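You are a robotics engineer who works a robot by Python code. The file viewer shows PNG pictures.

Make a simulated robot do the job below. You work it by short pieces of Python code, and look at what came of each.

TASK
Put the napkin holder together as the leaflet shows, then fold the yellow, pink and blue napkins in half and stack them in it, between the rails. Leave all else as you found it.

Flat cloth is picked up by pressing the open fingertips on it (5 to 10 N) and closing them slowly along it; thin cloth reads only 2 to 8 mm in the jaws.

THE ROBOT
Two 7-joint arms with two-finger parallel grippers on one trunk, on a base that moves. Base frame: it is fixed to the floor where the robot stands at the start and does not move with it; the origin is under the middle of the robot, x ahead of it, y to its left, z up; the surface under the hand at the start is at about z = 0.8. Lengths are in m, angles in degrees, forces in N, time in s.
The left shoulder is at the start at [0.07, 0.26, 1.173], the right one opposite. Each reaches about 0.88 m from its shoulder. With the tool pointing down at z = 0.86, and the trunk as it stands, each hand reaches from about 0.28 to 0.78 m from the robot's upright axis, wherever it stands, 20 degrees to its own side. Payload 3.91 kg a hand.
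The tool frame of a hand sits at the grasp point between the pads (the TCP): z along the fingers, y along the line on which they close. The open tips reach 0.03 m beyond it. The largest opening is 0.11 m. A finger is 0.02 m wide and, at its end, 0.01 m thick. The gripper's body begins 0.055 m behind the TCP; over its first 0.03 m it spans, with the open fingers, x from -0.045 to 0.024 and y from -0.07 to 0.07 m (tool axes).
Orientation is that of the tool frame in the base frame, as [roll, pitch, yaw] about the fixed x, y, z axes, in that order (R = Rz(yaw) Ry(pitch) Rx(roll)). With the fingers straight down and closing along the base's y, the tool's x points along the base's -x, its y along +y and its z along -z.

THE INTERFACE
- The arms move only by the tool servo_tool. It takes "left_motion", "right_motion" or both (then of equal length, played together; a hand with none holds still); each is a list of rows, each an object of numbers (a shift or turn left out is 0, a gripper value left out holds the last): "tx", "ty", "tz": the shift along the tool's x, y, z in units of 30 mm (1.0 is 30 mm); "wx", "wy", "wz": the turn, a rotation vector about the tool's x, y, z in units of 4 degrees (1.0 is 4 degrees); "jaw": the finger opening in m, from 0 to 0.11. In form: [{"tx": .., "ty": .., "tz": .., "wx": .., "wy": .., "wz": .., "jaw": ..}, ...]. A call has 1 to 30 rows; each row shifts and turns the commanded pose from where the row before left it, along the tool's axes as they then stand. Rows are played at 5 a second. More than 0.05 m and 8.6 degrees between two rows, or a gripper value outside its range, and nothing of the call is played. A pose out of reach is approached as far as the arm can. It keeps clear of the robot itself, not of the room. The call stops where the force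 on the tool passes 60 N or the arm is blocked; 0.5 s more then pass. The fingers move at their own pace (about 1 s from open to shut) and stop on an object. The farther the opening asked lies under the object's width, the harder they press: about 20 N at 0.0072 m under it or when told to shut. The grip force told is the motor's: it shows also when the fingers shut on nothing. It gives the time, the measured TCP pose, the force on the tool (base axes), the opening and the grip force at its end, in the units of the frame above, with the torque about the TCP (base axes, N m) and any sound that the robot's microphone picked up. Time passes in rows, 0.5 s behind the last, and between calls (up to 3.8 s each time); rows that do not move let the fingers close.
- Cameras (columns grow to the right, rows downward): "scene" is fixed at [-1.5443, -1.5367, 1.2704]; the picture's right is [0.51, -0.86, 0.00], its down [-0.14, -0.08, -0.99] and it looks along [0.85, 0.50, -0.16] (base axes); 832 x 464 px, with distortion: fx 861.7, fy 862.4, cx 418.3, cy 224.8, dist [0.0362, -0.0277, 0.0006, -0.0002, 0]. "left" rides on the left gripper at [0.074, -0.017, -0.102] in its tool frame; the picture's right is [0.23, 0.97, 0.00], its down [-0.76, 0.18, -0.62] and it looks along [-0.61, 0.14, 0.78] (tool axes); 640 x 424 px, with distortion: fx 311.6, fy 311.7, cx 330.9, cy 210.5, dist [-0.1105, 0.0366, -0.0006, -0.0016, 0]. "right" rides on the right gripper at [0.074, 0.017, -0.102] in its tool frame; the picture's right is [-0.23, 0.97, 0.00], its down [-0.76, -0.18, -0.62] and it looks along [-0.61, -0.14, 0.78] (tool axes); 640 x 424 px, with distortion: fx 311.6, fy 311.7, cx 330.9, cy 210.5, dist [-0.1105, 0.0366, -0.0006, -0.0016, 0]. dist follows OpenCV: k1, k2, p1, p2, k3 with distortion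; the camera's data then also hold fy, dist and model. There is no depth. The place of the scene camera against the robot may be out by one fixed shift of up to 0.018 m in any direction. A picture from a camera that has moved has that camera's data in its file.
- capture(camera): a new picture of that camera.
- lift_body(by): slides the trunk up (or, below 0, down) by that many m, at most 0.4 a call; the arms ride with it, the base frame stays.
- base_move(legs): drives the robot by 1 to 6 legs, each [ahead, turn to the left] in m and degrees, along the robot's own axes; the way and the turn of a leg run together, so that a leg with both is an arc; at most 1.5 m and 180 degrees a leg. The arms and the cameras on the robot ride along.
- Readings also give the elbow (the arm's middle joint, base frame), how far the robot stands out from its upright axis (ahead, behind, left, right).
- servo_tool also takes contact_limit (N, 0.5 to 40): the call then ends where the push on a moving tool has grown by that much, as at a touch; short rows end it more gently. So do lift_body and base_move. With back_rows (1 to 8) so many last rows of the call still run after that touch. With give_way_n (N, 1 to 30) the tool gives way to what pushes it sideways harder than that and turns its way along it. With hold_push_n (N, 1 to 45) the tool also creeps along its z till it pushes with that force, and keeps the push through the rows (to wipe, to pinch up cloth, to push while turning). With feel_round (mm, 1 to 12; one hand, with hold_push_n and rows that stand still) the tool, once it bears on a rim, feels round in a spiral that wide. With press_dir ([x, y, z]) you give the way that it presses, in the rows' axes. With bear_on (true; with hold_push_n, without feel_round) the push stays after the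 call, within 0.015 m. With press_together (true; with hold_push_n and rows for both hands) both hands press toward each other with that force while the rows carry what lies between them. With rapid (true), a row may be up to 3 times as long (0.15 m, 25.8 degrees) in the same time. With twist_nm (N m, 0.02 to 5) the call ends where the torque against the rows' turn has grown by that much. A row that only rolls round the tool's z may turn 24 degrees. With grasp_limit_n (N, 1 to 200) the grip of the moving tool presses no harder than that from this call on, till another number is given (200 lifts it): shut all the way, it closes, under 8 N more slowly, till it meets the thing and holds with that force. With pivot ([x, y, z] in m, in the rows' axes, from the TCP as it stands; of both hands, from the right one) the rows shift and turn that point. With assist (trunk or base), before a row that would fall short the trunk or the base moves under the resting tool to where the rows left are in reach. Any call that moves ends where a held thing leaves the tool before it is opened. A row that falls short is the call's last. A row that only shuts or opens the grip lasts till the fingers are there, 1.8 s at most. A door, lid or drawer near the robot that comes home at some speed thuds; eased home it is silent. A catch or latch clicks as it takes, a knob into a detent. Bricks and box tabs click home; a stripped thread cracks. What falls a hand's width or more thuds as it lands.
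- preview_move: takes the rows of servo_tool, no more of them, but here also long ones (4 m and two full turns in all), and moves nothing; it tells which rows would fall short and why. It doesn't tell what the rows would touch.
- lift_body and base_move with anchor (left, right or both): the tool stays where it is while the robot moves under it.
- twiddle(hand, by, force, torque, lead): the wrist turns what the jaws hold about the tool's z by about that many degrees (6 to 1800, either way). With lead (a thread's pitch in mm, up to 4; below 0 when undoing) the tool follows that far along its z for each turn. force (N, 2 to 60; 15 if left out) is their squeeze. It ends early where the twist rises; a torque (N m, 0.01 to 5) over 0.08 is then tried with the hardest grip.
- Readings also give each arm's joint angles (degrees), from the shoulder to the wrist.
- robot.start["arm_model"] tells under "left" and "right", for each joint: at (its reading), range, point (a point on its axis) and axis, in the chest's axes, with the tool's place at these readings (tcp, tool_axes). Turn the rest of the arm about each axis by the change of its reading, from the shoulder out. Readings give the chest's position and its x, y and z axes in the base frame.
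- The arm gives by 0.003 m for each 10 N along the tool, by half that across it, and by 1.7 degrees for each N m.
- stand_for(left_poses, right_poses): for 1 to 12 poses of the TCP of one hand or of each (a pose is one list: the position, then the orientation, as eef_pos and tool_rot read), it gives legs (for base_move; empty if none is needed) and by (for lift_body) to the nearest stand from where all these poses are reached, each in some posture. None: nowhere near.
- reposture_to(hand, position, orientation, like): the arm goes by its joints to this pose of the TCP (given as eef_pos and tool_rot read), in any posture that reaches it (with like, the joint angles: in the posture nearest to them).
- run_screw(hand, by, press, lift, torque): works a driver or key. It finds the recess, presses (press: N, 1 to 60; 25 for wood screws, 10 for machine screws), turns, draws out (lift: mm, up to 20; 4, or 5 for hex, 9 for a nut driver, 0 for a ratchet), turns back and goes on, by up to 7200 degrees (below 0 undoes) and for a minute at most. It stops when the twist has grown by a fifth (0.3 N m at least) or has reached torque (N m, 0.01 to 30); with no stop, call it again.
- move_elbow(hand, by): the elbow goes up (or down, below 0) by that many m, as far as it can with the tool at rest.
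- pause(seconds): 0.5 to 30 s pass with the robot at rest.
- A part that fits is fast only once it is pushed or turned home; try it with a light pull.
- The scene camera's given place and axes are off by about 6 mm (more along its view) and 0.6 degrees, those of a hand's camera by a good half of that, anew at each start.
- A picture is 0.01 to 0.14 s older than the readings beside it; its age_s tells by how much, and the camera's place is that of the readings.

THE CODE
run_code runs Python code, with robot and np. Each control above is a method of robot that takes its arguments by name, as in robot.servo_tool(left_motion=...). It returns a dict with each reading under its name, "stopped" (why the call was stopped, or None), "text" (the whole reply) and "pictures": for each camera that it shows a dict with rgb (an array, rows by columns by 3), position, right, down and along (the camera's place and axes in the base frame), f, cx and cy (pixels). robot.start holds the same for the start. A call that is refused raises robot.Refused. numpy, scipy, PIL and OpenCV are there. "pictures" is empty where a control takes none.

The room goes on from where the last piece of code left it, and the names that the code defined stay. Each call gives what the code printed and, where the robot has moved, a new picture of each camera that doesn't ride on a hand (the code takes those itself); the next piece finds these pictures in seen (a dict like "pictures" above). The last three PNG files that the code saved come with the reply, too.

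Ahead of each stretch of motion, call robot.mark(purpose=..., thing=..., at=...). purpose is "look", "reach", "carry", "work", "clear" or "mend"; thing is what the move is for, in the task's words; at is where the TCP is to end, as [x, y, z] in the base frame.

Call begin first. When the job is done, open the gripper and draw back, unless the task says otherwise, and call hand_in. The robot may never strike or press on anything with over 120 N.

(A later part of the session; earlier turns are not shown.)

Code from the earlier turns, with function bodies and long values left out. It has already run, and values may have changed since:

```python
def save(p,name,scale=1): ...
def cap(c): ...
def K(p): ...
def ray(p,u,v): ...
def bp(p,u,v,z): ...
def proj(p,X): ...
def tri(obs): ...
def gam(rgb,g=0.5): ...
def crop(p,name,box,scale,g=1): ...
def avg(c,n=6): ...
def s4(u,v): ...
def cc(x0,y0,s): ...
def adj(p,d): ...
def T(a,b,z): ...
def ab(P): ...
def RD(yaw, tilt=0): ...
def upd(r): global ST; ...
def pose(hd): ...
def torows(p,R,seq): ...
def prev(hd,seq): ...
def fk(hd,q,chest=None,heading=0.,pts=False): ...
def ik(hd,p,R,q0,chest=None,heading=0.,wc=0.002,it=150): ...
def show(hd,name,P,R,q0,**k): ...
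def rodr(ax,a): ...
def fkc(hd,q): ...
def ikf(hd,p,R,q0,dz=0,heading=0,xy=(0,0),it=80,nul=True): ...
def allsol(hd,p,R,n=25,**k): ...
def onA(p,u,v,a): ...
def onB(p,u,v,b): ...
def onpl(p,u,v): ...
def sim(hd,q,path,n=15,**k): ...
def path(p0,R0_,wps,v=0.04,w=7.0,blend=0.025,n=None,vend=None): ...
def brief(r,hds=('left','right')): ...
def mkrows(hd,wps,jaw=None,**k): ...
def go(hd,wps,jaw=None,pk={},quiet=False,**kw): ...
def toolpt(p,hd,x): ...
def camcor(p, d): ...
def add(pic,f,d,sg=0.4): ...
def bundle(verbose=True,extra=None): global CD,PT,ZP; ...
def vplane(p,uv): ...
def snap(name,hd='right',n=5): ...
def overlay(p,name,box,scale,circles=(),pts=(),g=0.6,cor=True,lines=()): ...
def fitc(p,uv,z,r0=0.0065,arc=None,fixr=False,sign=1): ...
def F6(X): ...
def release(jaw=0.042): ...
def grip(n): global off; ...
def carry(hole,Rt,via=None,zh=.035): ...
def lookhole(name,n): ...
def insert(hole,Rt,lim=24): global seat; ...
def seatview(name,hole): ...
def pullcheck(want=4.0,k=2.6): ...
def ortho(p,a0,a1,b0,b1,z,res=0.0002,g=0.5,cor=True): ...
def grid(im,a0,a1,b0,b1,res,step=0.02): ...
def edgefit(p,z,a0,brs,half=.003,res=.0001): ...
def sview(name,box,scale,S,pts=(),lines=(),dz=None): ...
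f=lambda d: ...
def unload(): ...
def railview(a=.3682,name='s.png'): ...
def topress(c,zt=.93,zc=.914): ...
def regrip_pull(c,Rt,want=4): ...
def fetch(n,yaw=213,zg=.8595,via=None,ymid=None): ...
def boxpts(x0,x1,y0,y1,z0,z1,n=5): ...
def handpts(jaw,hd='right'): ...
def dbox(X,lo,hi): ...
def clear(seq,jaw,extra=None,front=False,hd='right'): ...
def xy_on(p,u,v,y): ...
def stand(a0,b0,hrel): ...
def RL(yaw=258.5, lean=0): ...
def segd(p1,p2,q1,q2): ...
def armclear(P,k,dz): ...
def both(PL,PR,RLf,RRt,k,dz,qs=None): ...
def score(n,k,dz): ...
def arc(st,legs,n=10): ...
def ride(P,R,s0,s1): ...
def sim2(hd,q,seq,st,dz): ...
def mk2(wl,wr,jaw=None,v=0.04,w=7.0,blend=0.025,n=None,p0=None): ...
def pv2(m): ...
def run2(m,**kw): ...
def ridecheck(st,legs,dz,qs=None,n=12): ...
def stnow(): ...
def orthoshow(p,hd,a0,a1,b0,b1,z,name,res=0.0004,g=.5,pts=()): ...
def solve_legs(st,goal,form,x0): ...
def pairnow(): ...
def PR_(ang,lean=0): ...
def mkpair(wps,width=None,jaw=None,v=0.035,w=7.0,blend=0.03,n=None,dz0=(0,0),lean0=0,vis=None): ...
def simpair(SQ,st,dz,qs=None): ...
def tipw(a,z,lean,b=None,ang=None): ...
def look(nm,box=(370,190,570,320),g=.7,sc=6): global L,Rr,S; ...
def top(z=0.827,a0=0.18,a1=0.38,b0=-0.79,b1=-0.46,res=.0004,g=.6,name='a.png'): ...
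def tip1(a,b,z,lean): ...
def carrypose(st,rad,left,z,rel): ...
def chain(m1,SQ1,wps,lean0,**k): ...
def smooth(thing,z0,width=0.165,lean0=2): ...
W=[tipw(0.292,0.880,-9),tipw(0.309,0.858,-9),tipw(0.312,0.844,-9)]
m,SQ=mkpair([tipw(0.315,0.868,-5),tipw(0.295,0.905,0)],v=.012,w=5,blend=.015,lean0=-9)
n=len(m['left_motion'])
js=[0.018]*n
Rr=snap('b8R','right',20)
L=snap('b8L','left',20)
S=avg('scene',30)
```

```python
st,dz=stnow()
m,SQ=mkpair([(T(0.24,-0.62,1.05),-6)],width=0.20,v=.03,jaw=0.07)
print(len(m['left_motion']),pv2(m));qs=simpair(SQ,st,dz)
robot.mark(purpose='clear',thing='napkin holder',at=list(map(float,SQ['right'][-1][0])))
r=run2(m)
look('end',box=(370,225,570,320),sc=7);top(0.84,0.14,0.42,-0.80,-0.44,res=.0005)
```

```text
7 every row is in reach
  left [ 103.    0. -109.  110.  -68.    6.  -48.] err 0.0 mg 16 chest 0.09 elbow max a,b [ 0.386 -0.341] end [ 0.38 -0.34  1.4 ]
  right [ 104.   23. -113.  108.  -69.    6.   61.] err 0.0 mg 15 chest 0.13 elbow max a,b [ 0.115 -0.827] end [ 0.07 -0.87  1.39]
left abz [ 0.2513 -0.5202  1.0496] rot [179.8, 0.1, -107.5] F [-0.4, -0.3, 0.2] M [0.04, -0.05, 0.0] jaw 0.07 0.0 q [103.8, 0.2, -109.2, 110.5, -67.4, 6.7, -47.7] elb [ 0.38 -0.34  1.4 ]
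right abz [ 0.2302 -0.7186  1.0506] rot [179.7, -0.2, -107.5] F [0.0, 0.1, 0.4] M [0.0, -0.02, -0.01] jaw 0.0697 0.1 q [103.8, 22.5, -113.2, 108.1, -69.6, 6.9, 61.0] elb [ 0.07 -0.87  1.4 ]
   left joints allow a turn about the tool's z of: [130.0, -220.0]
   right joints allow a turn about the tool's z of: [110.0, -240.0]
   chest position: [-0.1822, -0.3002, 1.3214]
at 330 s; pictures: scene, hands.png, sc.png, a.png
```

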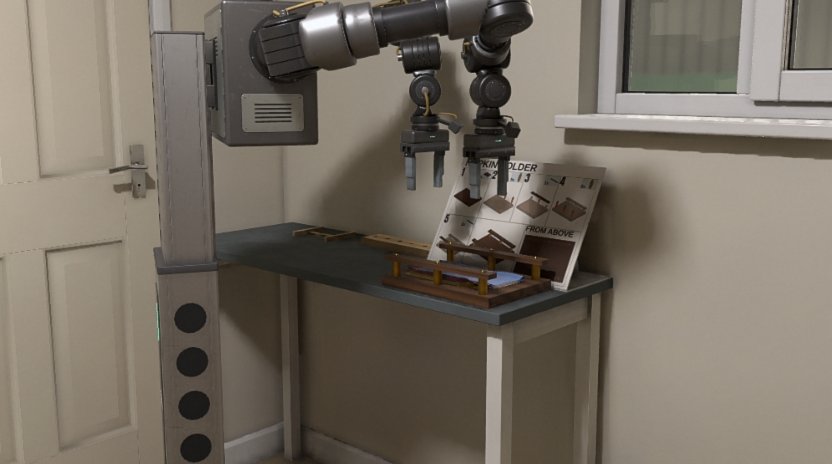

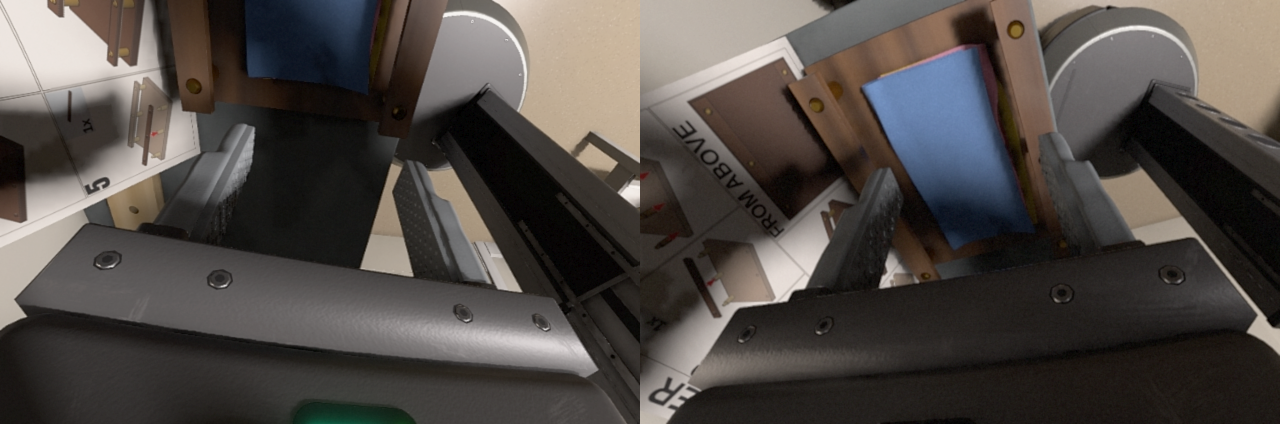

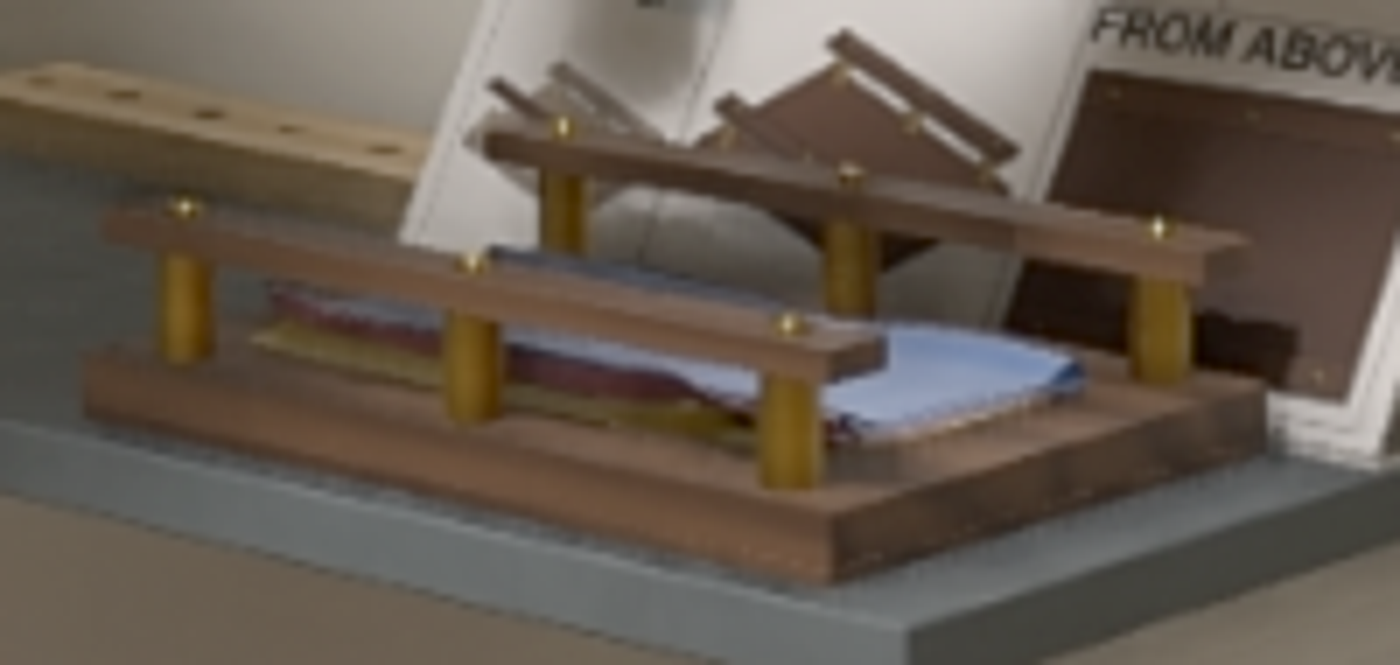

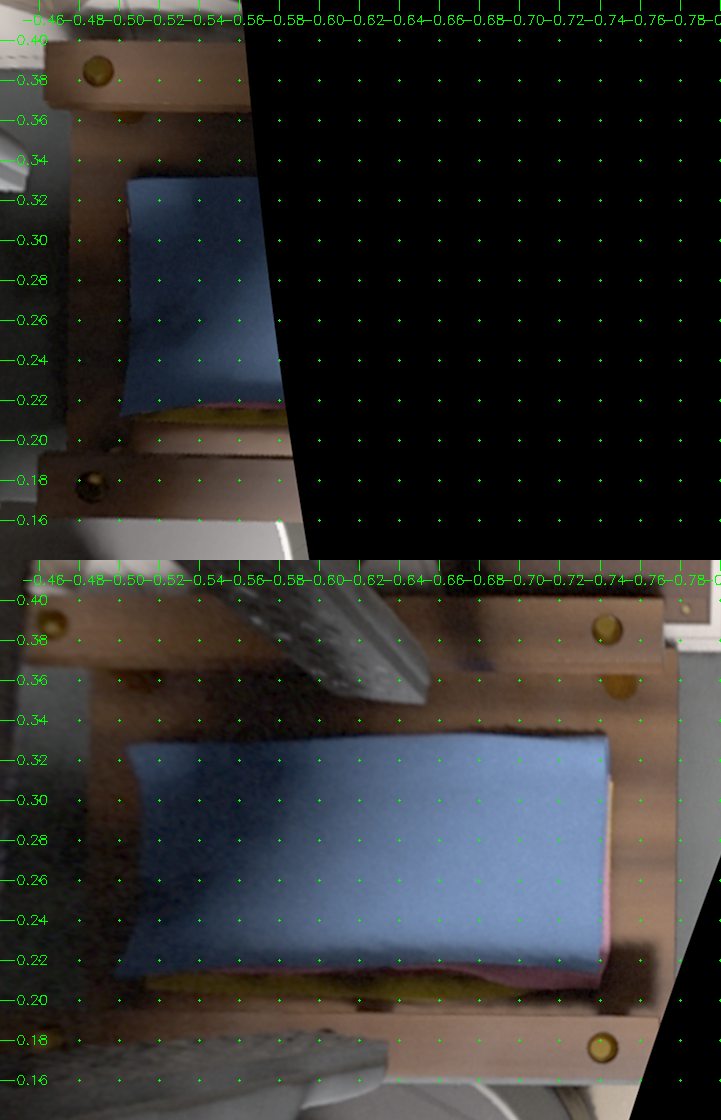

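Request:
hand_in()

```text
Handed in.
```

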